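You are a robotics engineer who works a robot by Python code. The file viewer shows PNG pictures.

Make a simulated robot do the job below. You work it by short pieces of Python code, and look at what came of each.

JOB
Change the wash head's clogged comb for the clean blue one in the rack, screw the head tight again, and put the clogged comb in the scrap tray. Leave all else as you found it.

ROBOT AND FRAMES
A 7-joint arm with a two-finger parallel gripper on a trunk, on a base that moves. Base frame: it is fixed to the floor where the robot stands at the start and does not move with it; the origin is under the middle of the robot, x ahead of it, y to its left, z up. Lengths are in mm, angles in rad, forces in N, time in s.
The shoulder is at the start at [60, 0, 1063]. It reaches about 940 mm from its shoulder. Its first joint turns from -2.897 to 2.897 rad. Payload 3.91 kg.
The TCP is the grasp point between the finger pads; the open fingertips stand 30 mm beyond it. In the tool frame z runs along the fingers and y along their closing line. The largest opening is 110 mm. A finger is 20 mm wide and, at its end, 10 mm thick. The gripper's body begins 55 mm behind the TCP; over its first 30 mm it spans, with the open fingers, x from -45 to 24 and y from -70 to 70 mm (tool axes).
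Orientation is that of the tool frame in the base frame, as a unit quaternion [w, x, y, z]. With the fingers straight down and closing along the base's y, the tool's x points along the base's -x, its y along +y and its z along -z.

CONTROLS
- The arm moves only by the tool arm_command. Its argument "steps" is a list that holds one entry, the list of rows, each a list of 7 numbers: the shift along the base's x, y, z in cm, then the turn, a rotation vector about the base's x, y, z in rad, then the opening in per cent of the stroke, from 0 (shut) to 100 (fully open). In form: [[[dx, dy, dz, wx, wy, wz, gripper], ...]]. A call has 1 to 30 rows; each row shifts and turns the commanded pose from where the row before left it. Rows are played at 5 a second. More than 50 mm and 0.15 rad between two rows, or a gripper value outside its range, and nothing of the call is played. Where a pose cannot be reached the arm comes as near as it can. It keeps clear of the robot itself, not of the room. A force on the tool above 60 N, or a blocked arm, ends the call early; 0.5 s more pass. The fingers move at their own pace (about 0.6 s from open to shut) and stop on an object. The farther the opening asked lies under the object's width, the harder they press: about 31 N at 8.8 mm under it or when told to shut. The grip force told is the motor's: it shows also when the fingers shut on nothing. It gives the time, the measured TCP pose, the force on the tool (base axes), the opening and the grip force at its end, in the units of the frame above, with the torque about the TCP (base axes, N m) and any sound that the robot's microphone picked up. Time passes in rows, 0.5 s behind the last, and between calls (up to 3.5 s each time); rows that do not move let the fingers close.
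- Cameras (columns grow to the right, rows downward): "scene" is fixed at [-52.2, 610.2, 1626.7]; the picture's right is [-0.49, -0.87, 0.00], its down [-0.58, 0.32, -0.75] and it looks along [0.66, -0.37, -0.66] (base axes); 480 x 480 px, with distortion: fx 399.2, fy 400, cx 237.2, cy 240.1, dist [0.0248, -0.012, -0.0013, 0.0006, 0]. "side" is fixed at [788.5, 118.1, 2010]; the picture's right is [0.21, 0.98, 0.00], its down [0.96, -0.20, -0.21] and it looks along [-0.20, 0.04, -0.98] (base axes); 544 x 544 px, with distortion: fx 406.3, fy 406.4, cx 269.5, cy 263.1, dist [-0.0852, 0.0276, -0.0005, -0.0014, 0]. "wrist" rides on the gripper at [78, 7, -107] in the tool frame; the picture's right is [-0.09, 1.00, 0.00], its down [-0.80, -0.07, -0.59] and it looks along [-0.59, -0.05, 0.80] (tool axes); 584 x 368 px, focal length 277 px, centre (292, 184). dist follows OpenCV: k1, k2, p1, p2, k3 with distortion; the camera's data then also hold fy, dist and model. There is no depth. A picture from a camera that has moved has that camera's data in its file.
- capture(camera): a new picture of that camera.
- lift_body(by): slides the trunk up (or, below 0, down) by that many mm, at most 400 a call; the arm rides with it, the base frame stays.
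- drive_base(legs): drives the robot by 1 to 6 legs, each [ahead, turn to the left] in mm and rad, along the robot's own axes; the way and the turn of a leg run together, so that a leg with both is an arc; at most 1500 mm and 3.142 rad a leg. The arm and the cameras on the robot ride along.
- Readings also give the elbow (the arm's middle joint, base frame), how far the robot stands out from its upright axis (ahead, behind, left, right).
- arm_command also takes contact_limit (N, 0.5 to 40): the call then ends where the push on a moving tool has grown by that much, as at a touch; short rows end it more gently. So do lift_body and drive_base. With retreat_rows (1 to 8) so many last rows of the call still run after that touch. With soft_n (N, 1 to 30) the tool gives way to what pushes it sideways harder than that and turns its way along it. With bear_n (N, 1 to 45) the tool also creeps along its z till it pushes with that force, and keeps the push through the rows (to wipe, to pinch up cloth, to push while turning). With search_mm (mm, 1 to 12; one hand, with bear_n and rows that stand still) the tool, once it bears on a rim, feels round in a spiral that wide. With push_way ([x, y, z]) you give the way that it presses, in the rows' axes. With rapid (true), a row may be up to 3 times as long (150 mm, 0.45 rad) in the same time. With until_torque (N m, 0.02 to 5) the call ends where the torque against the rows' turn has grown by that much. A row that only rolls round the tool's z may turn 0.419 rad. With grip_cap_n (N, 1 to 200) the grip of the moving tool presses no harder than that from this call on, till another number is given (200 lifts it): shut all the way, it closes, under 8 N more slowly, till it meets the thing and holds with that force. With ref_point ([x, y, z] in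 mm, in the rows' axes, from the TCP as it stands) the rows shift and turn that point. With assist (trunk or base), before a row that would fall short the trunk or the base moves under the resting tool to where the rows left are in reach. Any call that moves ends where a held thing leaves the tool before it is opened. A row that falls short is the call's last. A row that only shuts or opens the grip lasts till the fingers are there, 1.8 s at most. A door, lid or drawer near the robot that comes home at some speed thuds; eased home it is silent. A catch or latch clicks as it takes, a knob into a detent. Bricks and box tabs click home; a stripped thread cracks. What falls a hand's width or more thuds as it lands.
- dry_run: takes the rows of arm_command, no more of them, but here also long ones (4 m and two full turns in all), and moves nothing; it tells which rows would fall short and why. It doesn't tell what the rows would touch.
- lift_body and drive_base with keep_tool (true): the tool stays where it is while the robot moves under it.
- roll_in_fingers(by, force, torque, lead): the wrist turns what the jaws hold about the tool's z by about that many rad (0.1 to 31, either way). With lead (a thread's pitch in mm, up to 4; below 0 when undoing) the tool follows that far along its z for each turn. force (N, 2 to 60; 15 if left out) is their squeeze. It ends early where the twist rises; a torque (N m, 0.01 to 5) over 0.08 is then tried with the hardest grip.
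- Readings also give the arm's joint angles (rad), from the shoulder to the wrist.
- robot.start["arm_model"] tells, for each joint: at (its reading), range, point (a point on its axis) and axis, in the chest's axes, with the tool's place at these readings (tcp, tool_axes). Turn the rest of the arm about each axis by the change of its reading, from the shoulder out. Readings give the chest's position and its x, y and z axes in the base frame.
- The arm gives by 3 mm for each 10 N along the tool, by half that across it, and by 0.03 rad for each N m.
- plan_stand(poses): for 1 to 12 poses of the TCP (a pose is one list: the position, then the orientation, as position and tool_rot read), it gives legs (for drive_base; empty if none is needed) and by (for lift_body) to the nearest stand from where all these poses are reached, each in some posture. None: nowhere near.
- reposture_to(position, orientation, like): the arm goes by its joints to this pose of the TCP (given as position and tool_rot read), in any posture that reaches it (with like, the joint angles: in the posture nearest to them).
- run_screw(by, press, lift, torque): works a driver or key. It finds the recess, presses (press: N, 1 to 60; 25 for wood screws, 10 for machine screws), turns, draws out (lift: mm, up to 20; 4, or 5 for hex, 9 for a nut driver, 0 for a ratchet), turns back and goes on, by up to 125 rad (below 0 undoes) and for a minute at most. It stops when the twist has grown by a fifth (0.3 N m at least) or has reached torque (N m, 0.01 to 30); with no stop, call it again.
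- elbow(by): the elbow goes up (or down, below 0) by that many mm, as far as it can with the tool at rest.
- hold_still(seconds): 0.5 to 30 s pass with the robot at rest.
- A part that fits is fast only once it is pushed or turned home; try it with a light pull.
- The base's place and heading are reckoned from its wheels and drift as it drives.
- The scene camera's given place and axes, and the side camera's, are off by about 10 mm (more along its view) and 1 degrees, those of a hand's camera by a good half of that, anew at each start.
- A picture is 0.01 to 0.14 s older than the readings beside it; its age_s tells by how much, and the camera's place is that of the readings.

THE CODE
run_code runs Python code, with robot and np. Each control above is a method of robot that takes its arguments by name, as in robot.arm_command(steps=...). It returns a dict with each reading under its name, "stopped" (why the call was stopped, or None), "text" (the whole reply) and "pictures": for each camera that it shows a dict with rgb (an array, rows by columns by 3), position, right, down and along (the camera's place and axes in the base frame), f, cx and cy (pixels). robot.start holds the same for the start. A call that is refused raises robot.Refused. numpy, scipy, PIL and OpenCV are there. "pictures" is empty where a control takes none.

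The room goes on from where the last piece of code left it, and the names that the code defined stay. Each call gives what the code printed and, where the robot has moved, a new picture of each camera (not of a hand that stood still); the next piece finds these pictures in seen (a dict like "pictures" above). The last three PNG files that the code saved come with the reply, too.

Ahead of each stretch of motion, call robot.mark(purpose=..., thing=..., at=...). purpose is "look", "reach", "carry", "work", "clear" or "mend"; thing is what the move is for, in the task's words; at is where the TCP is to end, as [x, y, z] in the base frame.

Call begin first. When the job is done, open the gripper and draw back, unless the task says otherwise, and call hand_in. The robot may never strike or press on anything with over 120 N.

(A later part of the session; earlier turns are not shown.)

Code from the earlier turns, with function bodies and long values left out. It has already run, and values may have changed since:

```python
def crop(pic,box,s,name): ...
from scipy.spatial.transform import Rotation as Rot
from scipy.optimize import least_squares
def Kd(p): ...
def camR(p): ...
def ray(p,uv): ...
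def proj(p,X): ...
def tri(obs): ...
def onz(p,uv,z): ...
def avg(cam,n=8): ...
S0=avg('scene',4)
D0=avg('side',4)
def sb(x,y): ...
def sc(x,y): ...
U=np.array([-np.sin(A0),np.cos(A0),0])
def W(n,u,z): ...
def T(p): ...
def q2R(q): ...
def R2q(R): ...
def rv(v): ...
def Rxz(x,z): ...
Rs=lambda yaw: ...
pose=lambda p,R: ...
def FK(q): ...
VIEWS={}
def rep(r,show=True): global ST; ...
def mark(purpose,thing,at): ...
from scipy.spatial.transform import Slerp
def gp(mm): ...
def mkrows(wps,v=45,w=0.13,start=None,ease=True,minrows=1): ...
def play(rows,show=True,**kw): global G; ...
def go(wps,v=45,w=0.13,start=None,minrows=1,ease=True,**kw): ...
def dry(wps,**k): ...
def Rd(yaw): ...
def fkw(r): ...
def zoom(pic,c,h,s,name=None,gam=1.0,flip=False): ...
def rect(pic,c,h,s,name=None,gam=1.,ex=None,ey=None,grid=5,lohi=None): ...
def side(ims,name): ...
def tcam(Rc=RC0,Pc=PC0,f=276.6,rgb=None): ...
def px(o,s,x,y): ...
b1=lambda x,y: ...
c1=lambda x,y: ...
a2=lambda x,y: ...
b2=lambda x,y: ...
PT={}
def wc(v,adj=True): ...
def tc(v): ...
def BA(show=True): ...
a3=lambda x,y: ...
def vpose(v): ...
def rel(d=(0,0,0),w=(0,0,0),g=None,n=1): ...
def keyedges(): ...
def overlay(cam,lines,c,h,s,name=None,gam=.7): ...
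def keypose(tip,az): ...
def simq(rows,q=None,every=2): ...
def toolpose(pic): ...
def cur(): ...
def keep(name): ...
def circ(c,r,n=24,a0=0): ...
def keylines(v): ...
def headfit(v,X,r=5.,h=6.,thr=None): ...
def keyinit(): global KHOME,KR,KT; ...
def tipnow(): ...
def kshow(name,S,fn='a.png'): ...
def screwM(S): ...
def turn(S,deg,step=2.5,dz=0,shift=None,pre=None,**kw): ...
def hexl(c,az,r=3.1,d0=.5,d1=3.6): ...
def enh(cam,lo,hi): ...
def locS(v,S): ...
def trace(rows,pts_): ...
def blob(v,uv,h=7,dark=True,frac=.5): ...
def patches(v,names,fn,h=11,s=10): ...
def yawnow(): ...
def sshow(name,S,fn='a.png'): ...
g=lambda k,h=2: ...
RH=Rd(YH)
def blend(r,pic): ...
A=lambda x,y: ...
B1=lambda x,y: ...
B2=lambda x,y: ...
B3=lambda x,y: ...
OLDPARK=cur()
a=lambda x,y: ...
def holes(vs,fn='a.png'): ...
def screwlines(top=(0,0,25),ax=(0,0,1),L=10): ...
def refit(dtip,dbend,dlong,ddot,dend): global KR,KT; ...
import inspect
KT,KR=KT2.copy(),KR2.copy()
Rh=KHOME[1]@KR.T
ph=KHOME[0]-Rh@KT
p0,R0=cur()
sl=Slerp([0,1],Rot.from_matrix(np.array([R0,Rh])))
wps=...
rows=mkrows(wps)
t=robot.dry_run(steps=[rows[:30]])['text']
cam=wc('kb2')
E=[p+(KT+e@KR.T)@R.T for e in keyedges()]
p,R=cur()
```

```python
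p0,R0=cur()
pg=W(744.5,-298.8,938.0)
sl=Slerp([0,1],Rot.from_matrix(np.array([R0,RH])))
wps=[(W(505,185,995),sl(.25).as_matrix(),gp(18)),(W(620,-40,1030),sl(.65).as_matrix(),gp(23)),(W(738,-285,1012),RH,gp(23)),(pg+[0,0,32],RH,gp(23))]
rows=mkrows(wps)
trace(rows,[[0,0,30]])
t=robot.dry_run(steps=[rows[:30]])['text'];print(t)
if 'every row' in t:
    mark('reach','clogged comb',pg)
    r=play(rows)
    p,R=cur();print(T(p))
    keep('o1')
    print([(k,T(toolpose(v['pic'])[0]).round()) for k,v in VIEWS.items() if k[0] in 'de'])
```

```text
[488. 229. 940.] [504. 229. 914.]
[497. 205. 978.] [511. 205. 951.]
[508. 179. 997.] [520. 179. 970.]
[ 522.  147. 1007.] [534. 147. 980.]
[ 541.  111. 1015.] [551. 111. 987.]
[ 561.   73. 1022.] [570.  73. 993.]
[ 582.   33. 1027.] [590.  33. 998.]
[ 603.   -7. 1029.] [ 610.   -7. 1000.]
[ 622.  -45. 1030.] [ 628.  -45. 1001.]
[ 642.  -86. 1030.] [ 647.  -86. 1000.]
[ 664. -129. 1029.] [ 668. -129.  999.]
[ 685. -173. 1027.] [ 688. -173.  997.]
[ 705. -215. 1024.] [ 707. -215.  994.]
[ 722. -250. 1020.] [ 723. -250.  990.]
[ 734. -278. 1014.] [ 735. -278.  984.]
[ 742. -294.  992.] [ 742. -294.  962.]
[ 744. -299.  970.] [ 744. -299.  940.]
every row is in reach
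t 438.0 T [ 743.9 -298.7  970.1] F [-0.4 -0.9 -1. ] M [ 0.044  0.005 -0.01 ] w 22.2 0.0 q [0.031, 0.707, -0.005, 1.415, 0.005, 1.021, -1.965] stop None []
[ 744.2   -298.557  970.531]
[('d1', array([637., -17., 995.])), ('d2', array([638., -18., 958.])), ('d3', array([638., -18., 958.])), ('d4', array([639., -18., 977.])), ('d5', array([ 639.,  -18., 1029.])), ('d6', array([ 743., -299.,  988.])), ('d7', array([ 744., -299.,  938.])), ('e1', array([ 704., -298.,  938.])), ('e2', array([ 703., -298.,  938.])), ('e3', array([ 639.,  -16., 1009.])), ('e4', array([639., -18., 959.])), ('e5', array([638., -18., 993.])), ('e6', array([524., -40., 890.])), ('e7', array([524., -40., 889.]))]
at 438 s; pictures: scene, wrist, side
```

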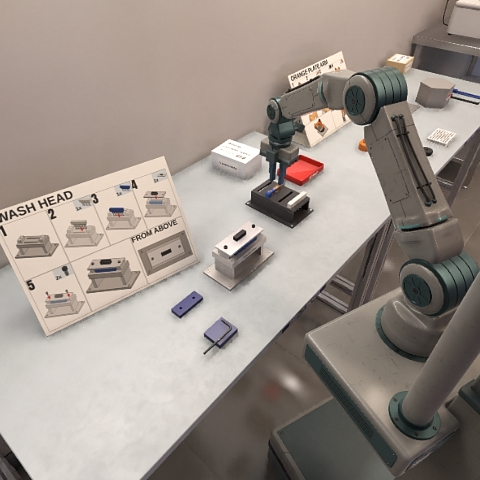

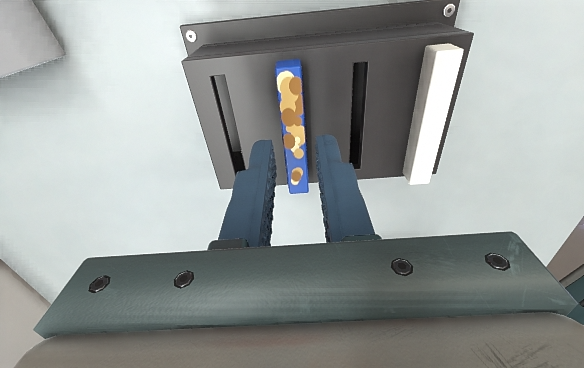

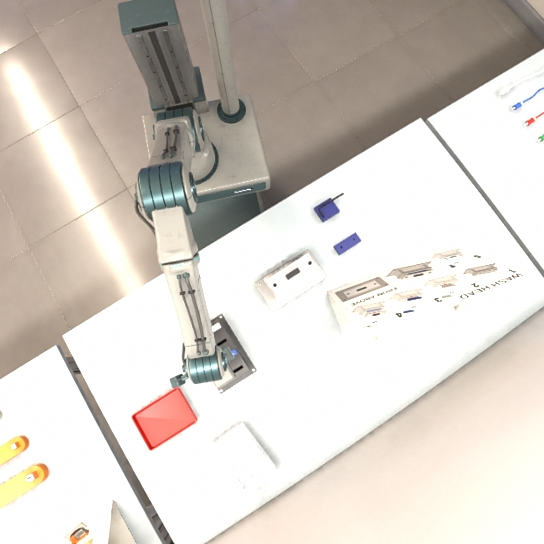

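```python
cam=wc('o1')
for uv in [(275,70),(302,69),(309,193),(289,193)]: print(T(onz(cam,uv,920.5)).round(1))
SA=avg('scene',4);DA=avg('side',4)
a=zoom(S0,(300,170),(40,30),12,'tS.png');b=zoom(DA,(165,418),(45,45),10,'tD.png')
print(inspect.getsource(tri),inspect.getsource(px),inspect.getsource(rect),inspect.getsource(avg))
print({k:T(v).round(1) for k,v in PT.items()})
```

```text
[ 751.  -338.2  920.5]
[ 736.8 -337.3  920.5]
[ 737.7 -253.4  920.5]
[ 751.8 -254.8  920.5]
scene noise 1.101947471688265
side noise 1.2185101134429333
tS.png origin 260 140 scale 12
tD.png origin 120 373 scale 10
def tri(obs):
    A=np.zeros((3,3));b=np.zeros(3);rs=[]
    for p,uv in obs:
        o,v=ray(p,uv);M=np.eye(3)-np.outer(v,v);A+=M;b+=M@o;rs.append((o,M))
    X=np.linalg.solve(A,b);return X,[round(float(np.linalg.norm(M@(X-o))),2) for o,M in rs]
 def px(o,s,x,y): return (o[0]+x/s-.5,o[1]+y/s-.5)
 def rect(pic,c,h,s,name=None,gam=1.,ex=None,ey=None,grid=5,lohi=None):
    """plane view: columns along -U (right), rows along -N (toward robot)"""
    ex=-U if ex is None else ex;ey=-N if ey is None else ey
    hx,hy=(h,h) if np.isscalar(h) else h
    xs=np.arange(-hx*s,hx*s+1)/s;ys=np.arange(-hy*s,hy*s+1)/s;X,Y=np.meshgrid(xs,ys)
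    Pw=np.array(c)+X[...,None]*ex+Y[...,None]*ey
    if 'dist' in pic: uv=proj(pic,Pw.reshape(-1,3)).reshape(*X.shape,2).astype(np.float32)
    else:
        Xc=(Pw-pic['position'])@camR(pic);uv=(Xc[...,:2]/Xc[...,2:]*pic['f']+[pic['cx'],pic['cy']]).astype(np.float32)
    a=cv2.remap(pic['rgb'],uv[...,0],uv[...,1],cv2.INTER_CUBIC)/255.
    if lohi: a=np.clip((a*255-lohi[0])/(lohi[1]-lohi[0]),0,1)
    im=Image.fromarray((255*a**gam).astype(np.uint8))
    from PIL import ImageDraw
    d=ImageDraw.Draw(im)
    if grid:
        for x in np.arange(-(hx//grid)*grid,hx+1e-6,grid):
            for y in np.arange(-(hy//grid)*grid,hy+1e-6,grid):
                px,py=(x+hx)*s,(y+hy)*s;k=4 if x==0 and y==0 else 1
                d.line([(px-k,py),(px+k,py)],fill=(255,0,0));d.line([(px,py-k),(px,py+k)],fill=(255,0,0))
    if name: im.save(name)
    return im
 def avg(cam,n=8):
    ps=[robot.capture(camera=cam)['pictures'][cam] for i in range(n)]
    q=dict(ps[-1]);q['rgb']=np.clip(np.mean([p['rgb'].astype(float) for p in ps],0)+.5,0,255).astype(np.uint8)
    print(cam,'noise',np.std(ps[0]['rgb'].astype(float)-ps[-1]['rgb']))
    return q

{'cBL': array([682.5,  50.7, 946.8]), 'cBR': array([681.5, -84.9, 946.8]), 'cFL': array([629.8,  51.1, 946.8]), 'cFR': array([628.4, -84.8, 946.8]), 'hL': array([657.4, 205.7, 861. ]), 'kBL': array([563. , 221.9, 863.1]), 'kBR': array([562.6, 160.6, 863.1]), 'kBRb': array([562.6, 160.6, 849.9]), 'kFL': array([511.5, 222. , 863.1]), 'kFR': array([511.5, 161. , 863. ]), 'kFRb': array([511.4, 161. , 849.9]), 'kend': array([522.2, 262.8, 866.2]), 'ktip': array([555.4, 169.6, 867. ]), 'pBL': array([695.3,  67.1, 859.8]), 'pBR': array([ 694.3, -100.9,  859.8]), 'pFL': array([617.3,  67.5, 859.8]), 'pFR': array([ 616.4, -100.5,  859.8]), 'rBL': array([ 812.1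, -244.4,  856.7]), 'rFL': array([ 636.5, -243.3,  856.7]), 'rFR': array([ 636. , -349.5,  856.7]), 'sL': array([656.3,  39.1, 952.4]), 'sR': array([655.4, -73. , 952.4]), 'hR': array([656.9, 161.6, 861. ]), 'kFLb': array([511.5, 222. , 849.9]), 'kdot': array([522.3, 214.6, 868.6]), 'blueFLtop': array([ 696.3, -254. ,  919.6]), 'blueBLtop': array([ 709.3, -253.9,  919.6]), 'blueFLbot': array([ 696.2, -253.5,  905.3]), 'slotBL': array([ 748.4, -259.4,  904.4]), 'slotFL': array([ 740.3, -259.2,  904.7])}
at 438 s; pictures: tS.png, tD.png
```

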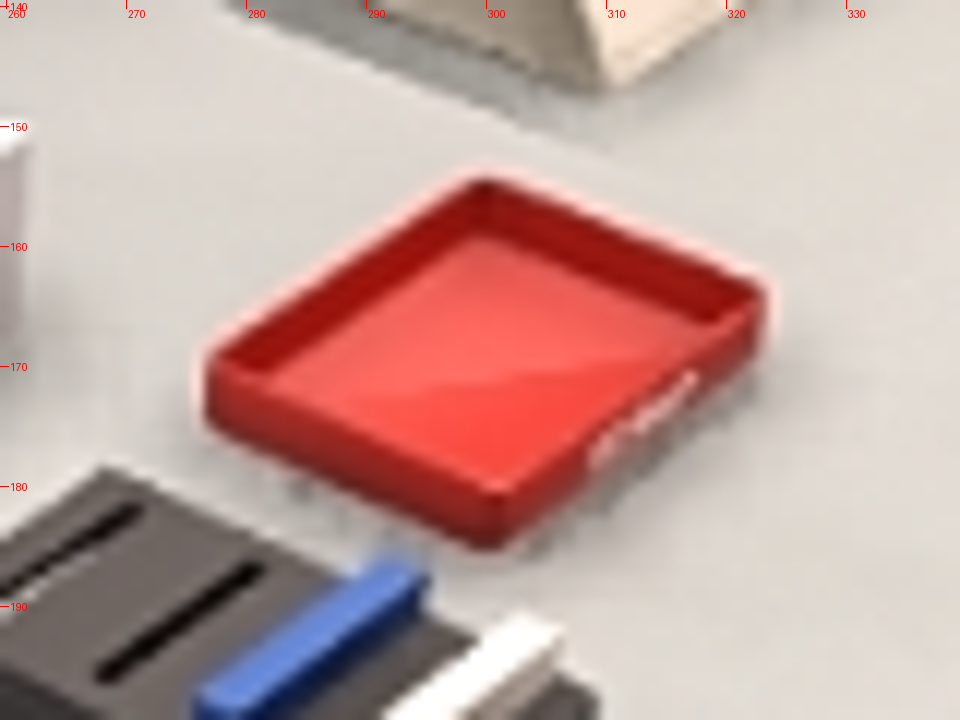

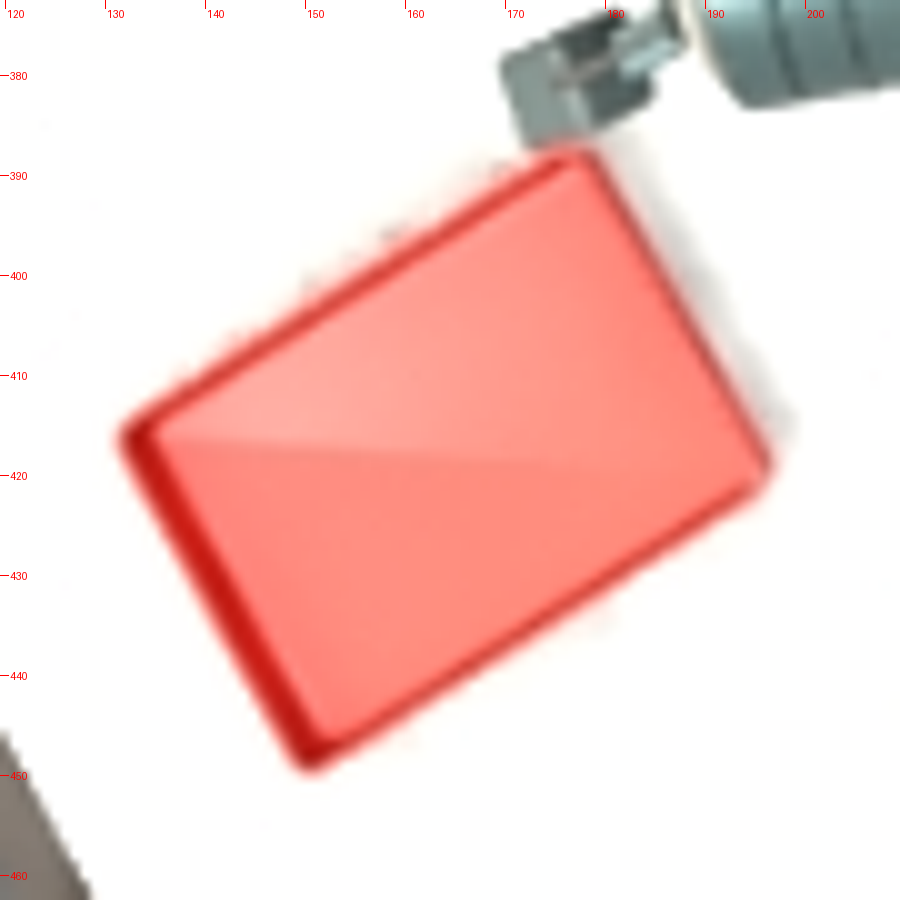

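```python
def poly(*n): return np.array([PT[k] for k in n])
L=[poly('rBL','rFL','rFR'),poly('kBL','kBR','kFR','kFL','kBL'),poly('cBL','cBR','cFR','cFL','cBL')]
overlay(S0,L,(255,265),(70,95),6,'cS.png',gam=1);overlay(D0,L,(262,295),(90,105),5,'cD.png',gam=1.5)
```

```text
cS.png origin [185 170] 6
cD.png origin [172 190] 5
at 438 s; pictures: cS.png, cD.png
```

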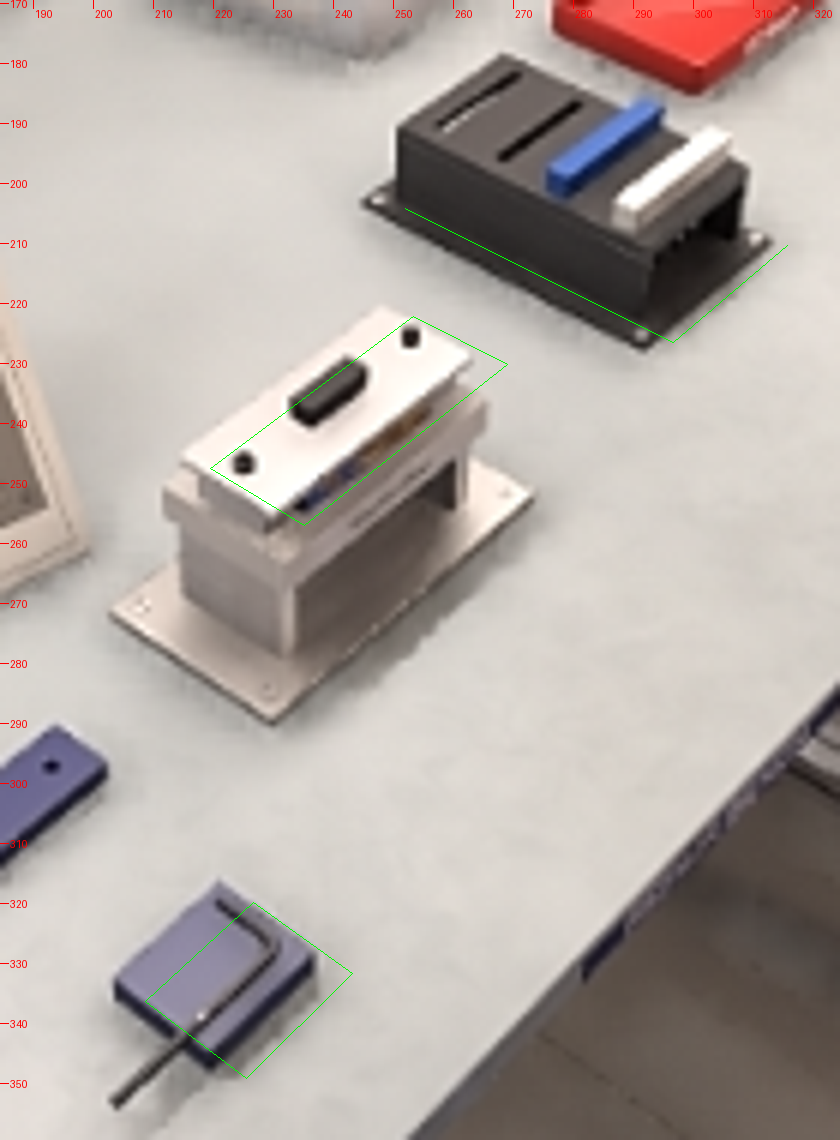

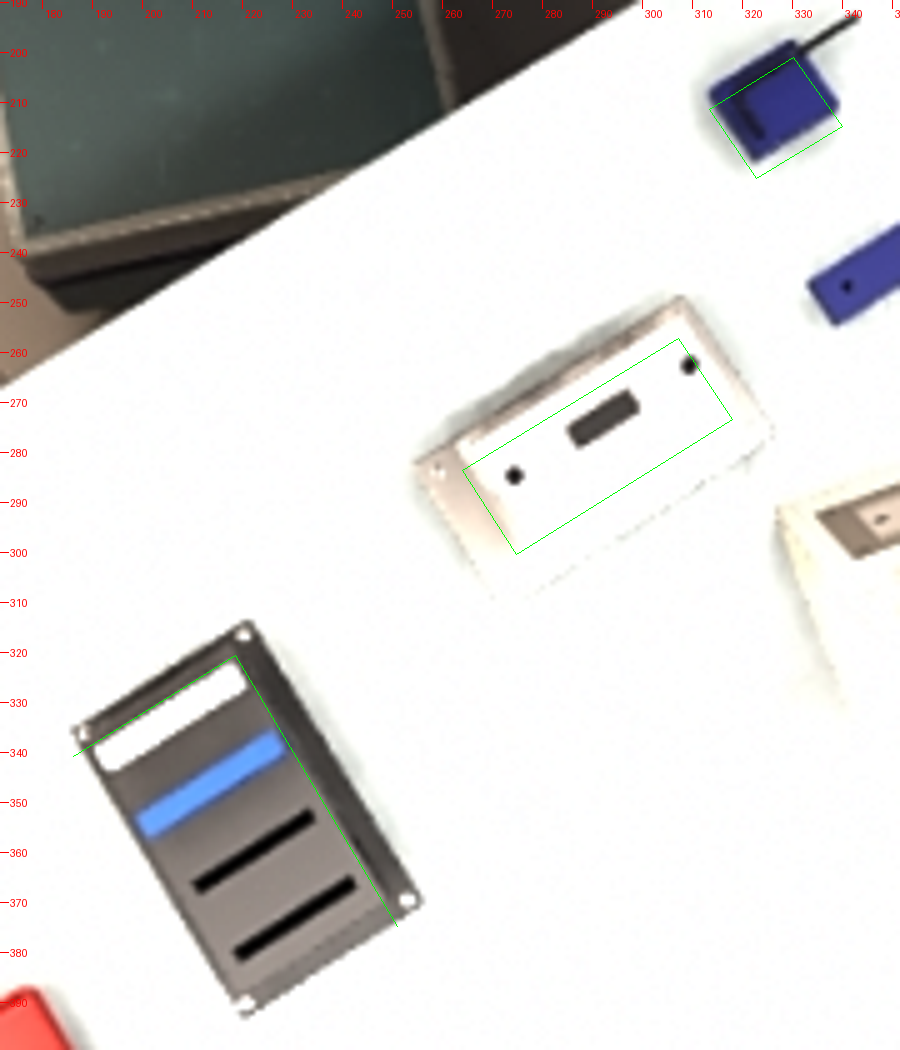

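```python
oS={'rBL':(378,200),'rFL':(642,335),'rFR':(758,239),'kBR':(219,880),'kFR':(317,954),'kBL':(113,980),'kFL':(210,1057),'cBL':(181,456),'cBR':(380,307),'cFR':(473,354),'sL':(244,460),'sR':(411,333)}
oD={'rFL':(244,635),'rFR':(82,734),'rBL':(408,900),'kFR':(707,93),'kFL':(793,39),'kBL':(840,107),'kBR':(754,162),'sL':(689,365),'sR':(514,476)}
def fitcam(c,obs,o,s):
    X=np.array([PT[k] for k in obs]);uv=np.array([px(o,s,*v) for v in obs.values()])
    def mk(x):
        q=dict(c);Rr=rv(x[3:]);q['position']=np.array(c['position'])+x[:3]
        for k in('right','down','along'): q[k]=Rr@np.array(c[k])
        return q
    f=least_squares(lambda x:np.r_[((proj(mk(x),X)-uv)/.4).ravel(),x[:3]/12,x[3:]/.02],np.zeros(6))
    print(f.x,np.abs(proj(mk(f.x),X)-uv).max());return mk(f.x)
SC=fitcam(S0,oS,(185,170),6);DC=fitcam(D0,oD,(172,190),5)
TR={}
for k,a,b in[('FL',(497,497),(585,138)),('BL',(200,360),(780,477)),('BR',(487,172),(305,780)),('FR',(772,291),(112,430))]:
    X,e=tri([(SC,px((260,140),12,*a)),(DC,px((120,373),10,*b))]);TR[k]=X;print(k,T(X).round(1),e)
print(T(onz(SC,px((260,140),12,487,555),850)))
print(T(np.mean(list(TR.values()),0)))
```

```text
[-15.052  -2.764   5.748  -0.003   0.004  -0.001] 0.5887808781891408
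[11.763 -6.554 10.531  0.    -0.001 -0.007] 0.4130749589785694
FL [ 738.1 -440.7  876.4] [1.75, 1.75]
BL [ 843.3 -440.7  879.9] [1.33, 1.33]
BR [ 842.  -590.2  879.2] [1.99, 1.99]
FR [ 736.5 -589.2  877.8] [0.96, 0.96]
[ 742.523 -450.552  850.   ]
[ 789.984 -515.196  878.332]
at 438 s; pictures: none, as the robot has not moved
```

```python
for k in('d3','d6','d7','e2'):
    r_=VIEWS[k]['r'];print(k,VIEWS[k]['w'],r_.get('grasp_force'))
Rt=rv(-U*np.deg2rad(45))@RH;print(T(Rt[:,2]),T(Rt[:,1]))
dry([(pg,RH,None),(pg+[0,0,50],RH,None),(W(755,-410,985),rv(-U*np.deg2rad(22))@RH,None),(W(774,-513,945),Rt,None),(W(777,-515,896),Rt,None)])
pg=W(744.4,-297.5,938.0)
mark('reach','clogged comb',pg)
r=play(mkrows([(pg,RH,None)],v=14)+rel(g=gp(8)))
p,R=cur();print(T(p));keep('o2')
```

```text
d3 12.9 30.9
d6 12.9 31.2
d7 12.9 31.1
e2 13.4 31.2
[ 0.707  0.    -0.707] [-0.707  0.008 -0.707]
every row is in reach
t 440.1 T [ 744.1 -299.1  938.8] F [-0.7 -0.4  0.5] M [ 0.027  0.043 -0.01 ] w 13.2 18.6 q [0.033, 0.75, -0.002, 1.438, 0.002, 0.955, -1.953] stop None []
[ 744.71  -298.736  938.288]
at 440 s; pictures: scene, wrist, side
```

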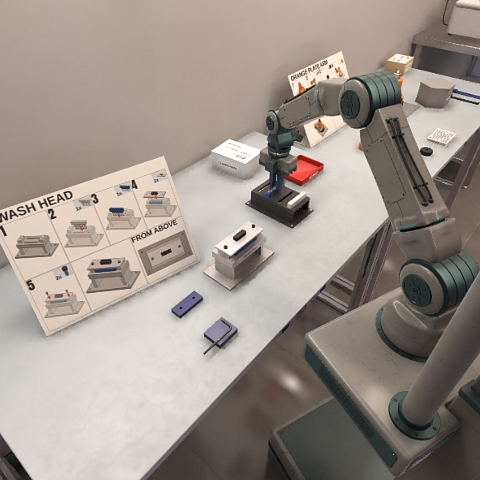

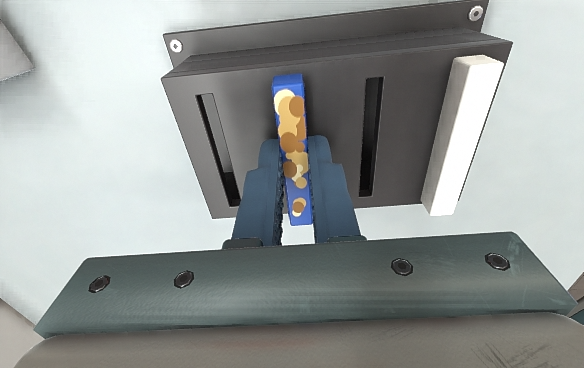

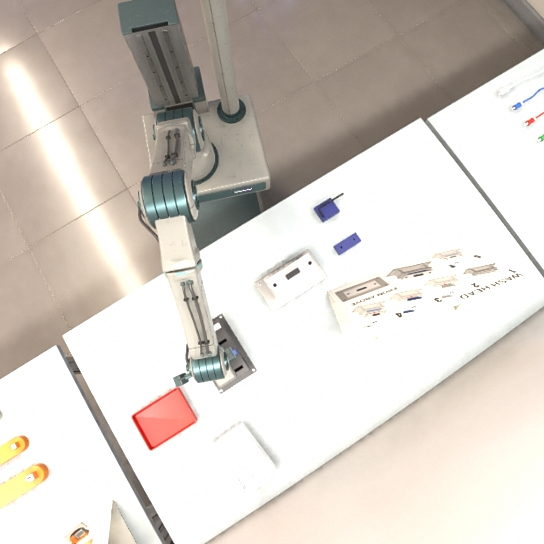

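```python
p0,R0=cur()
rows=rel((0,0,8))+rel((0,0,14))+rel((0,0,18))
rows+=mkrows([(W(747,-325,996),rv(-U*np.deg2rad(5))@RH,None),(W(760,-430,986),rv(-U*np.deg2rad(26))@RH,None),(W(775,-515,940),Rt,None)],v=38,start=(p0+[0,0,40],R0))
trace(rows,[[0,0,64],[-43,0,64],[0,70,-55]])
t=robot.dry_run(steps=[rows])['text'];print(t)
if 'every row' in t:
    mark('carry','clogged comb',W(777,-516,898))
    r=play(rows)
    p,R=cur();print(T(p));keep('o3')
    cam=wc('o3')
    overlay(cam,[np.array([W(740,-445,875),W(840,-445,875),W(840,-585,875),W(740,-585,875),W(740,-445,875)])],(292,130),(200,130),3,'o3.png',gam=1)
```

```text
[ 745. -299.  946.] [ 745. -299.  882.] [ 745. -256.  882.] [ 675. -298. 1001.]
[ 745. -299.  960.] [ 745. -299.  896.] [ 745. -256.  896.] [ 675. -298. 1015.]
[ 745. -299.  978.] [ 745. -299.  914.] [ 745. -256.  914.] [ 675. -298. 1033.]
[ 746. -311.  990.] [ 748. -311.  926.] [ 749. -268.  926.] [ 674. -311. 1042.]
[ 749. -342.  996.] [ 758. -342.  932.] [ 759. -299.  932.] [ 671. -341. 1040.]
[ 753. -376.  993.] [ 770. -376.  931.] [ 770. -333.  932.] [ 671. -375. 1028.]
[ 757. -410.  989.] [ 781. -410.  930.] [ 781. -367.  930.] [ 672. -410. 1014.]
[ 762. -443.  983.] [ 793. -443.  927.] [ 793. -400.  927.] [ 674. -442.  998.]
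[ 767. -473.  969.] [ 804. -473.  917.] [ 804. -430.  917.] [ 678. -472.  974.]
[ 772. -502.  950.] [ 815. -502.  902.] [ 816. -459.  903.] [ 684. -502.  944.]
[ 775. -515.  940.] [ 820. -515.  895.] [ 820. -472.  895.] [ 687. -514.  929.]
every row is in reach
t 442.8 T [ 775.3 -514.4  938. ] F [ 0.4  0.8 -0.5] M [-0.05   0.008 -0.03 ] w 13.2 18.6 q [0.78, 0.981, 0.593, 1.346, 0.318, 0.386, -2.742] stop None []
[ 774.621 -513.673  938.342]
o3.png origin [92  0] 3
at 443 s; pictures: scene, wrist, side, o3.png
```

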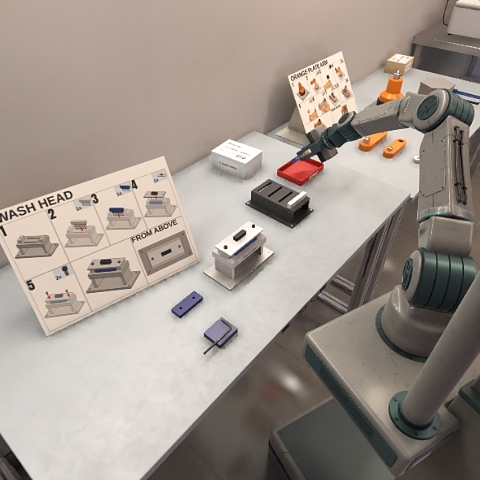

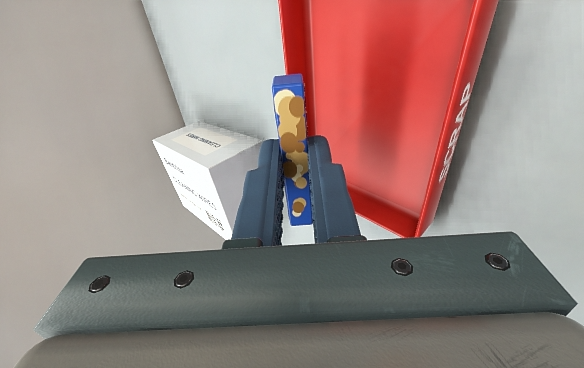

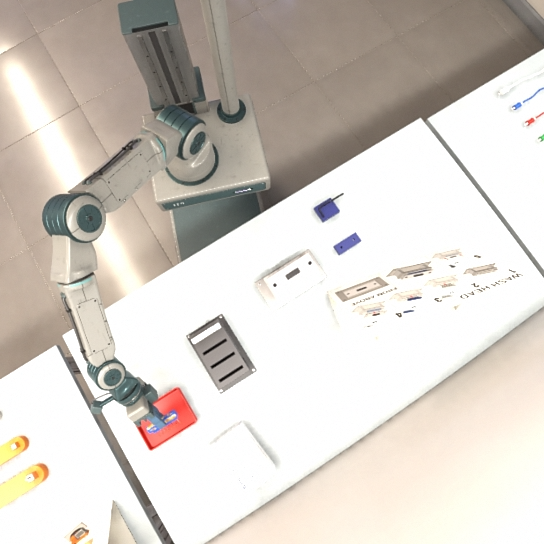

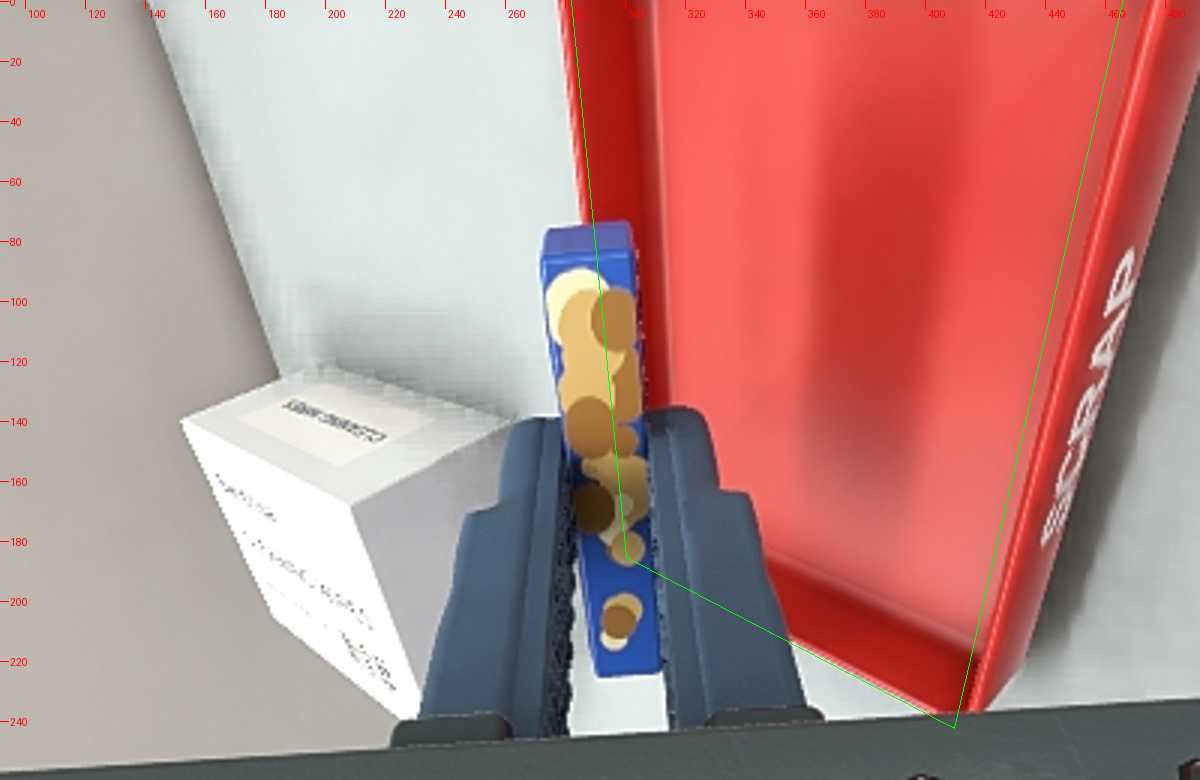

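```python
mark('carry','clogged comb',W(776,-518,897))
p0,R0=cur()
p1=W(776,-518,908)
rows=mkrows([(p1,Rt,None)],v=6,ease=False)+rel((0,0,-16),n=8)
r=play(rows,contact_limit=2.5)
p,R=cur();print(T(p),T(p+R@np.array([0,0,64])),T(p+R@np.array([0,17,30])));keep('o4')
side([zoom(avg('scene',3),(305,160),(40,40),7),zoom(avg('side',3),(155,410),(40,40),7)],'o4.png')
```

```text
t 445.5 T [ 778.5 -517.5  902.8] F [-0.9  0.1  0.8] M [-0.006 -0.073  0.01 ] w 13.2 18.5 q [0.789, 1.063, 0.625, 1.316, 0.22, 0.354, -2.702] stop stopped in row 11: the force on the tool changed by as much as was asked; the commanded pose now lies on the row's line, as far along as the tool got []
time_s: 445.5
position: [910.1, -213.7, 902.8]
tool_rot: [-0.314, 0.757, -0.531, 0.216]
ft_force: [-0.9, -0.2, 0.8]
wrist_torque: [0.02, -0.07, 0.01]
gripper_width: 13.2
grasp_force: 18.5
joint angles: [0.789, 1.063, 0.625, 1.316, 0.22, 0.354, -2.702]
elbow: [468.5, -228.5, 1217.8]
joints allow a turn about the tool's z of: [6.283, -1.222]
trunk travel left (down, up): [-507.0, 103.0]
robot x, y, heading: [152.8, -1.9, -0.002]
stands out: [795.0, 250.0, 258.0, 344.0]
chest position: [148.3, -0.6, 1062.2]
chest axes: [[1.0, -0.0011, 0.0], [0.0011, 1.0, 0.0001], [0.0, -0.0001, 1.0]]
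stopped in row 11: the force on the tool changed by as much as was asked; the commanded pose now lies on the row's line, as far along as the tool got
[ 777.494 -517.81   902.511] [ 822.6   -517.884  857.109] [ 786.578 -517.695  869.247]
scene noise 1.100782826644353
side noise 1.2184796387420687
at 446 s; pictures: scene, wrist, side, o4.png
```

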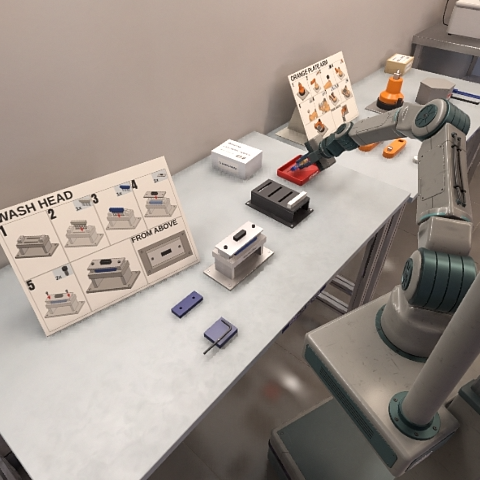

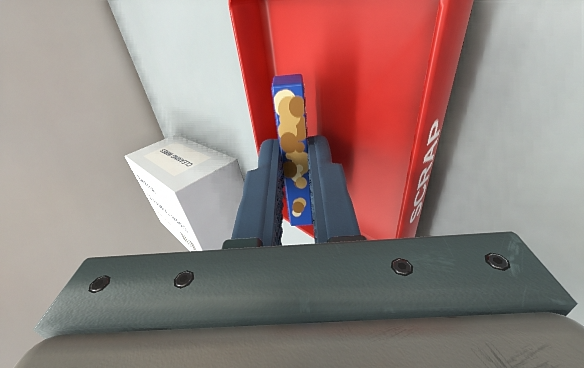

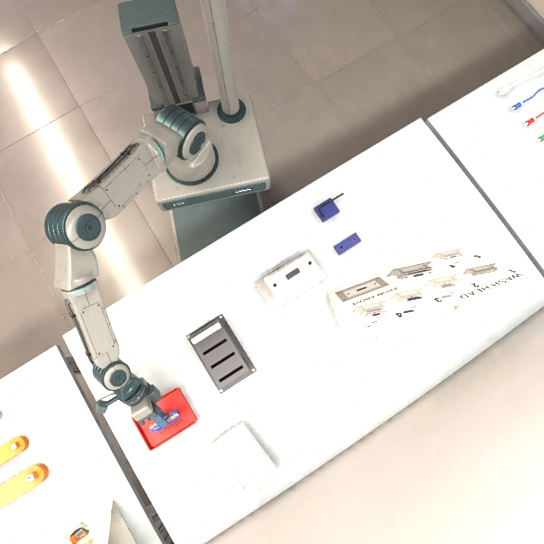

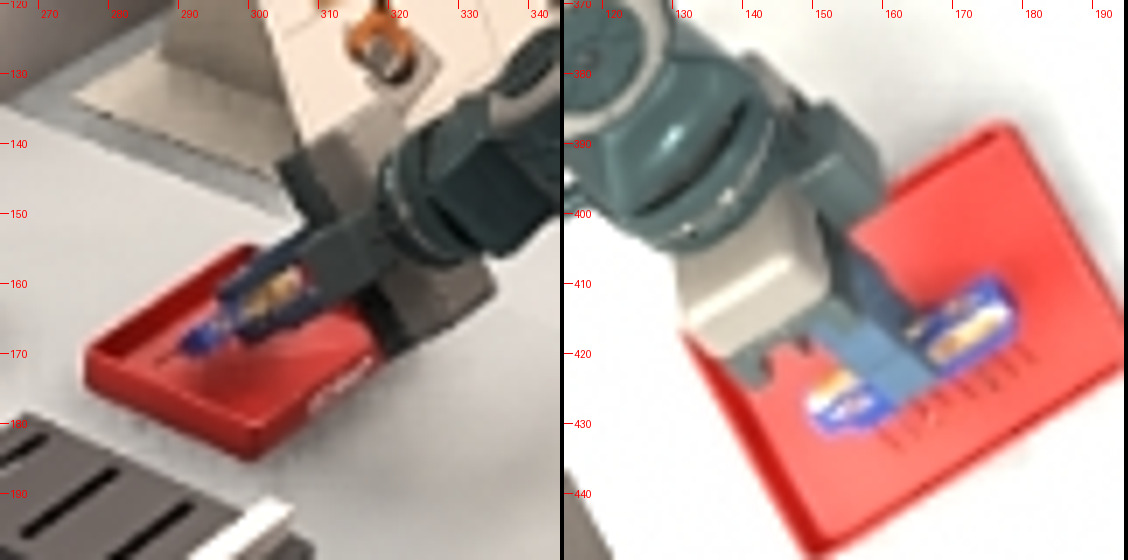

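```python
p,R=cur()
mark('clear','clogged comb',p-40*R[:,2])
r=play(rel(g=gp(30))+rel(-8*R[:,2]+2*R[:,1],g=gp(30))+rel(-14*R[:,2],g=gp(30))+rel(-18*R[:,2]-2*R[:,1],g=gp(30)))
p,R=cur();print(T(p));keep('o5')
side([zoom(avg('scene',3),(305,160),(40,40),7),zoom(avg('side',3),(155,410),(40,40),7)],'o5.png')
```

```text
t 447.0 T [ 749.  -517.8  931. ] F [-0.2 -0.2  0.2] M [ 0.01   0.028 -0.02 ] w 30.2 0.0 q [0.881, 0.991, 0.691, 1.415, 0.154, 0.354, -2.655] stop None []
[ 748.865 -517.888  931.82 ]
scene noise 1.1005311233861341
side noise 1.2148861471185461
at 447 s; pictures: scene, wrist, side, o5.png
```

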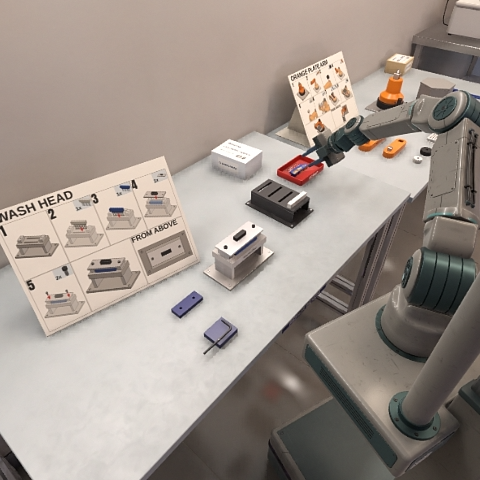

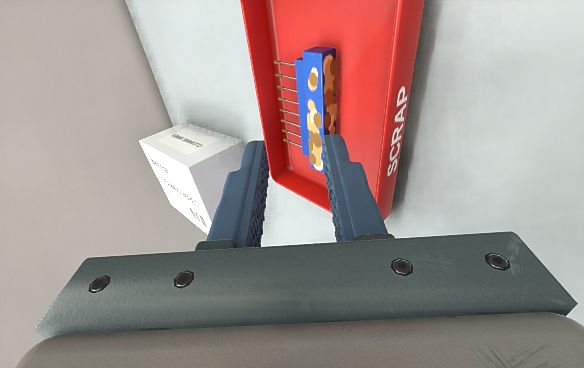

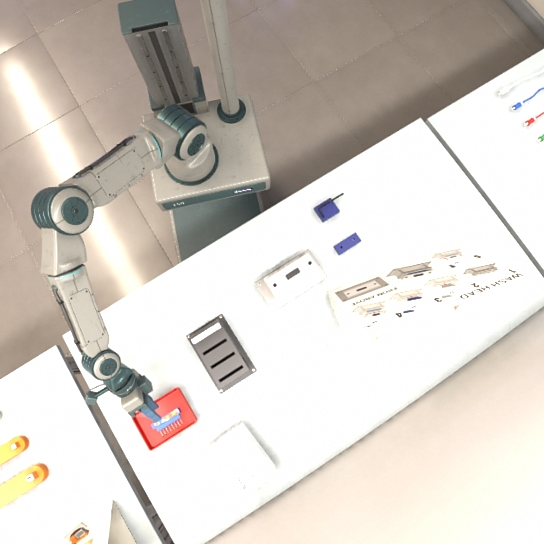

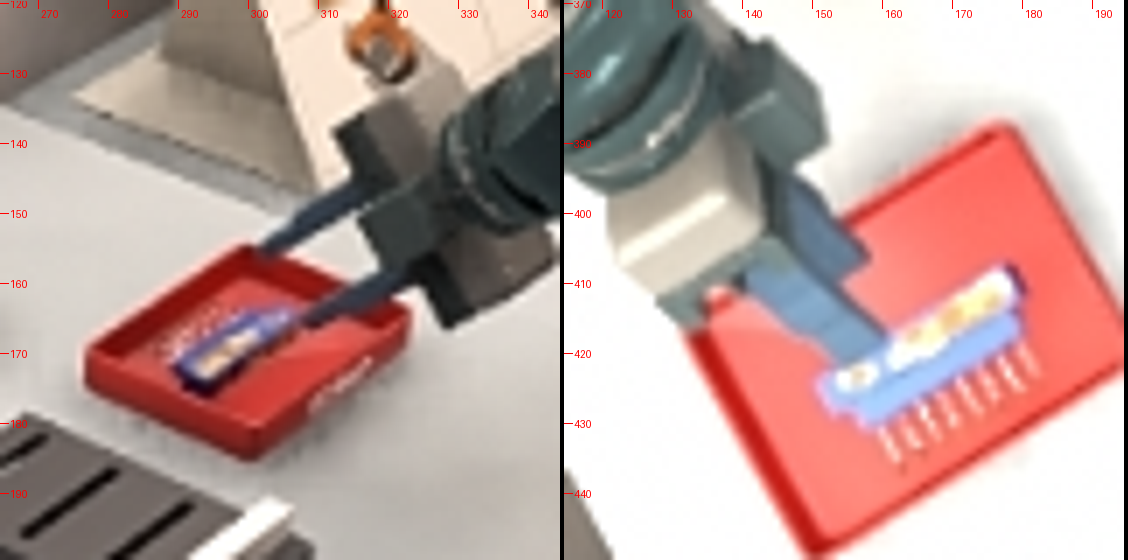

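```python
pe=W(680,-480,1060)
rows=mkrows([(W(722,-508,975),None,gp(40)),(pe,rv(-U*np.deg2rad(35))@RH,100)])
t=robot.dry_run(steps=[rows])['text'];print(t)
if 'every row' in t:
    mark('clear','clogged comb',pe)
    r=play(rows)
SE=avg('scene',6);DE=avg('side',6)
side([zoom(S0,(245,250),(90,115),4),zoom(SE,(245,250),(90,115),4)],'eS.png')
side([zoom(D0,(250,340),(125,155),3,gam=1.5),zoom(DE,(250,340),(125,155),3,gam=1.5)],'eD.png')
side([zoom(S0,(238,250),(40,40),9),zoom(SE,(238,250),(40,40),9)],'eH.png')
```

```text
every row is in reach
t 448.5 T [ 680.1 -483.  1057.1] F [-1.6  1.  -0.1] M [ 0.01   0.028 -0.01 ] w 109.9 0.0 q [0.913, 0.616, 0.634, 1.557, 0.127, 0.627, -2.456] stop None []
scene noise 1.1010900994111563
side noise 1.2199218803923777
at 448 s; pictures: scene, wrist, side, eS.png, eD.png, eH.png
```

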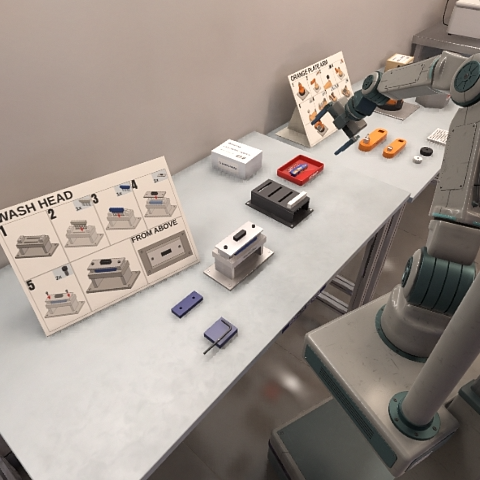

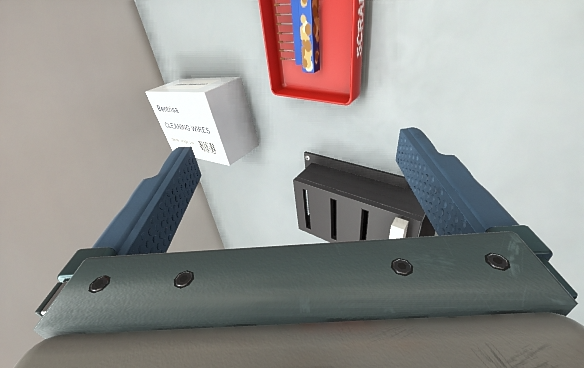

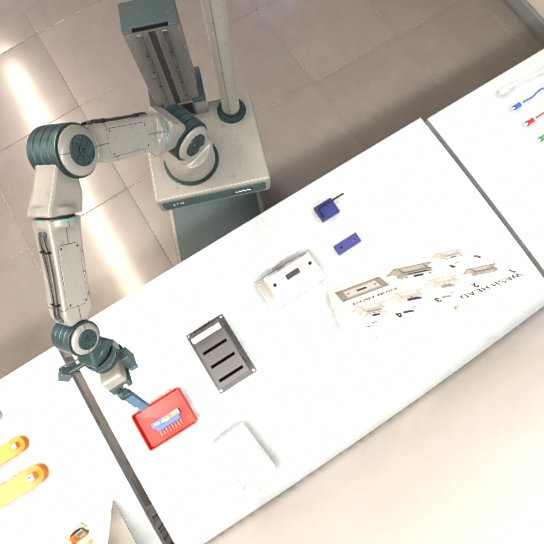

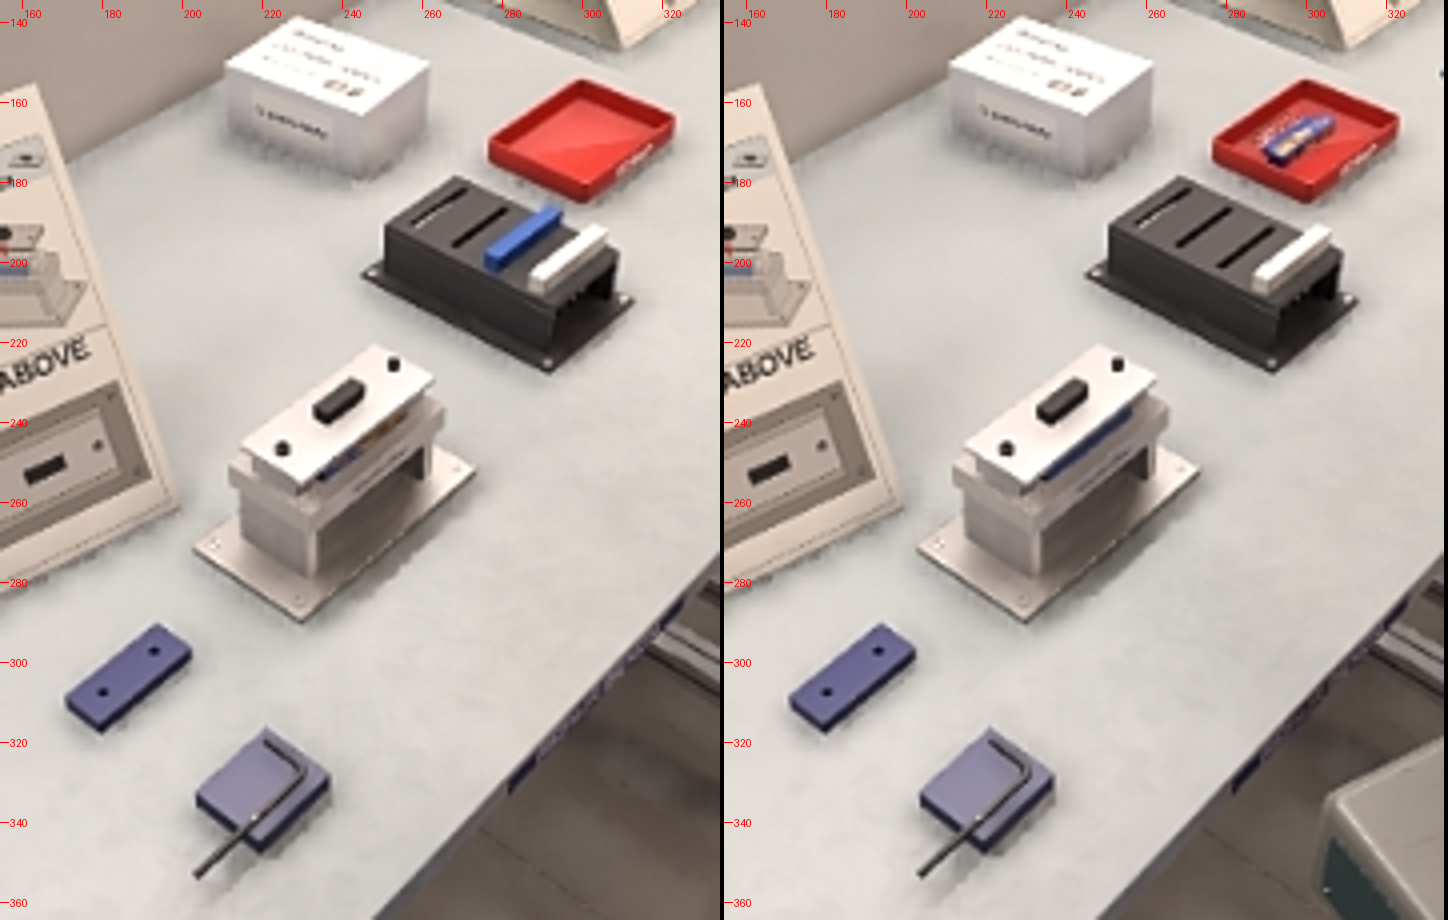

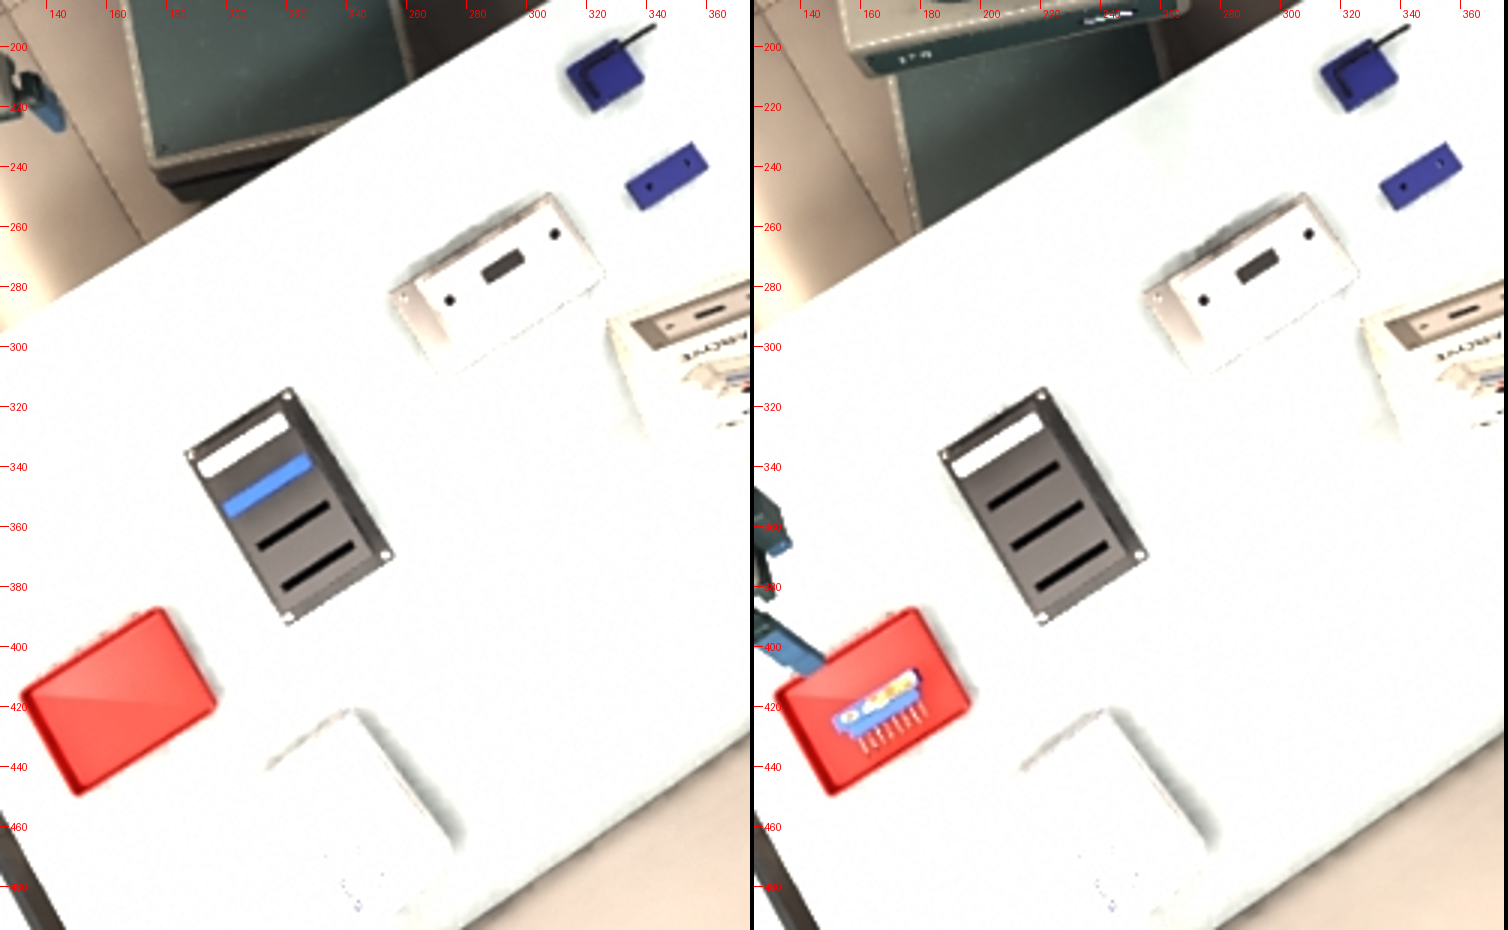

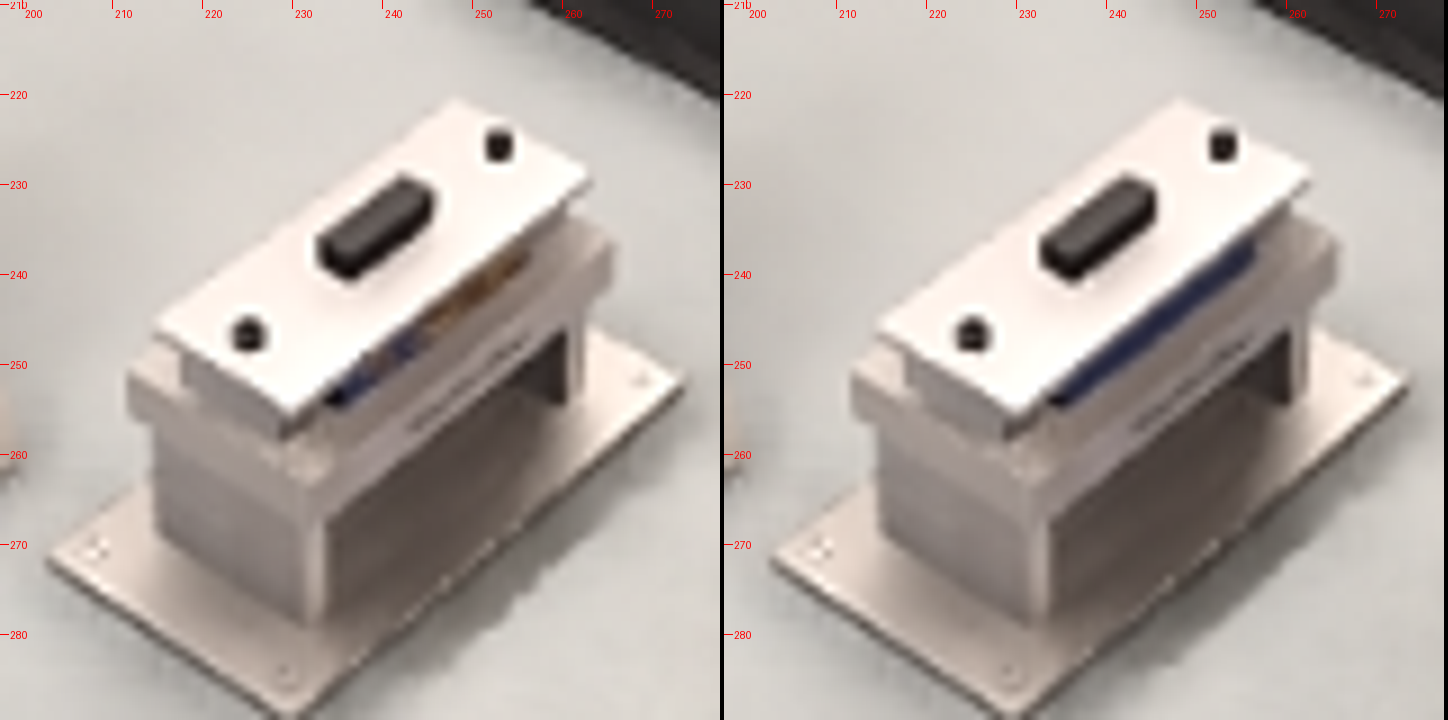

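Request:
hand_in()

```text
Handed in.
```

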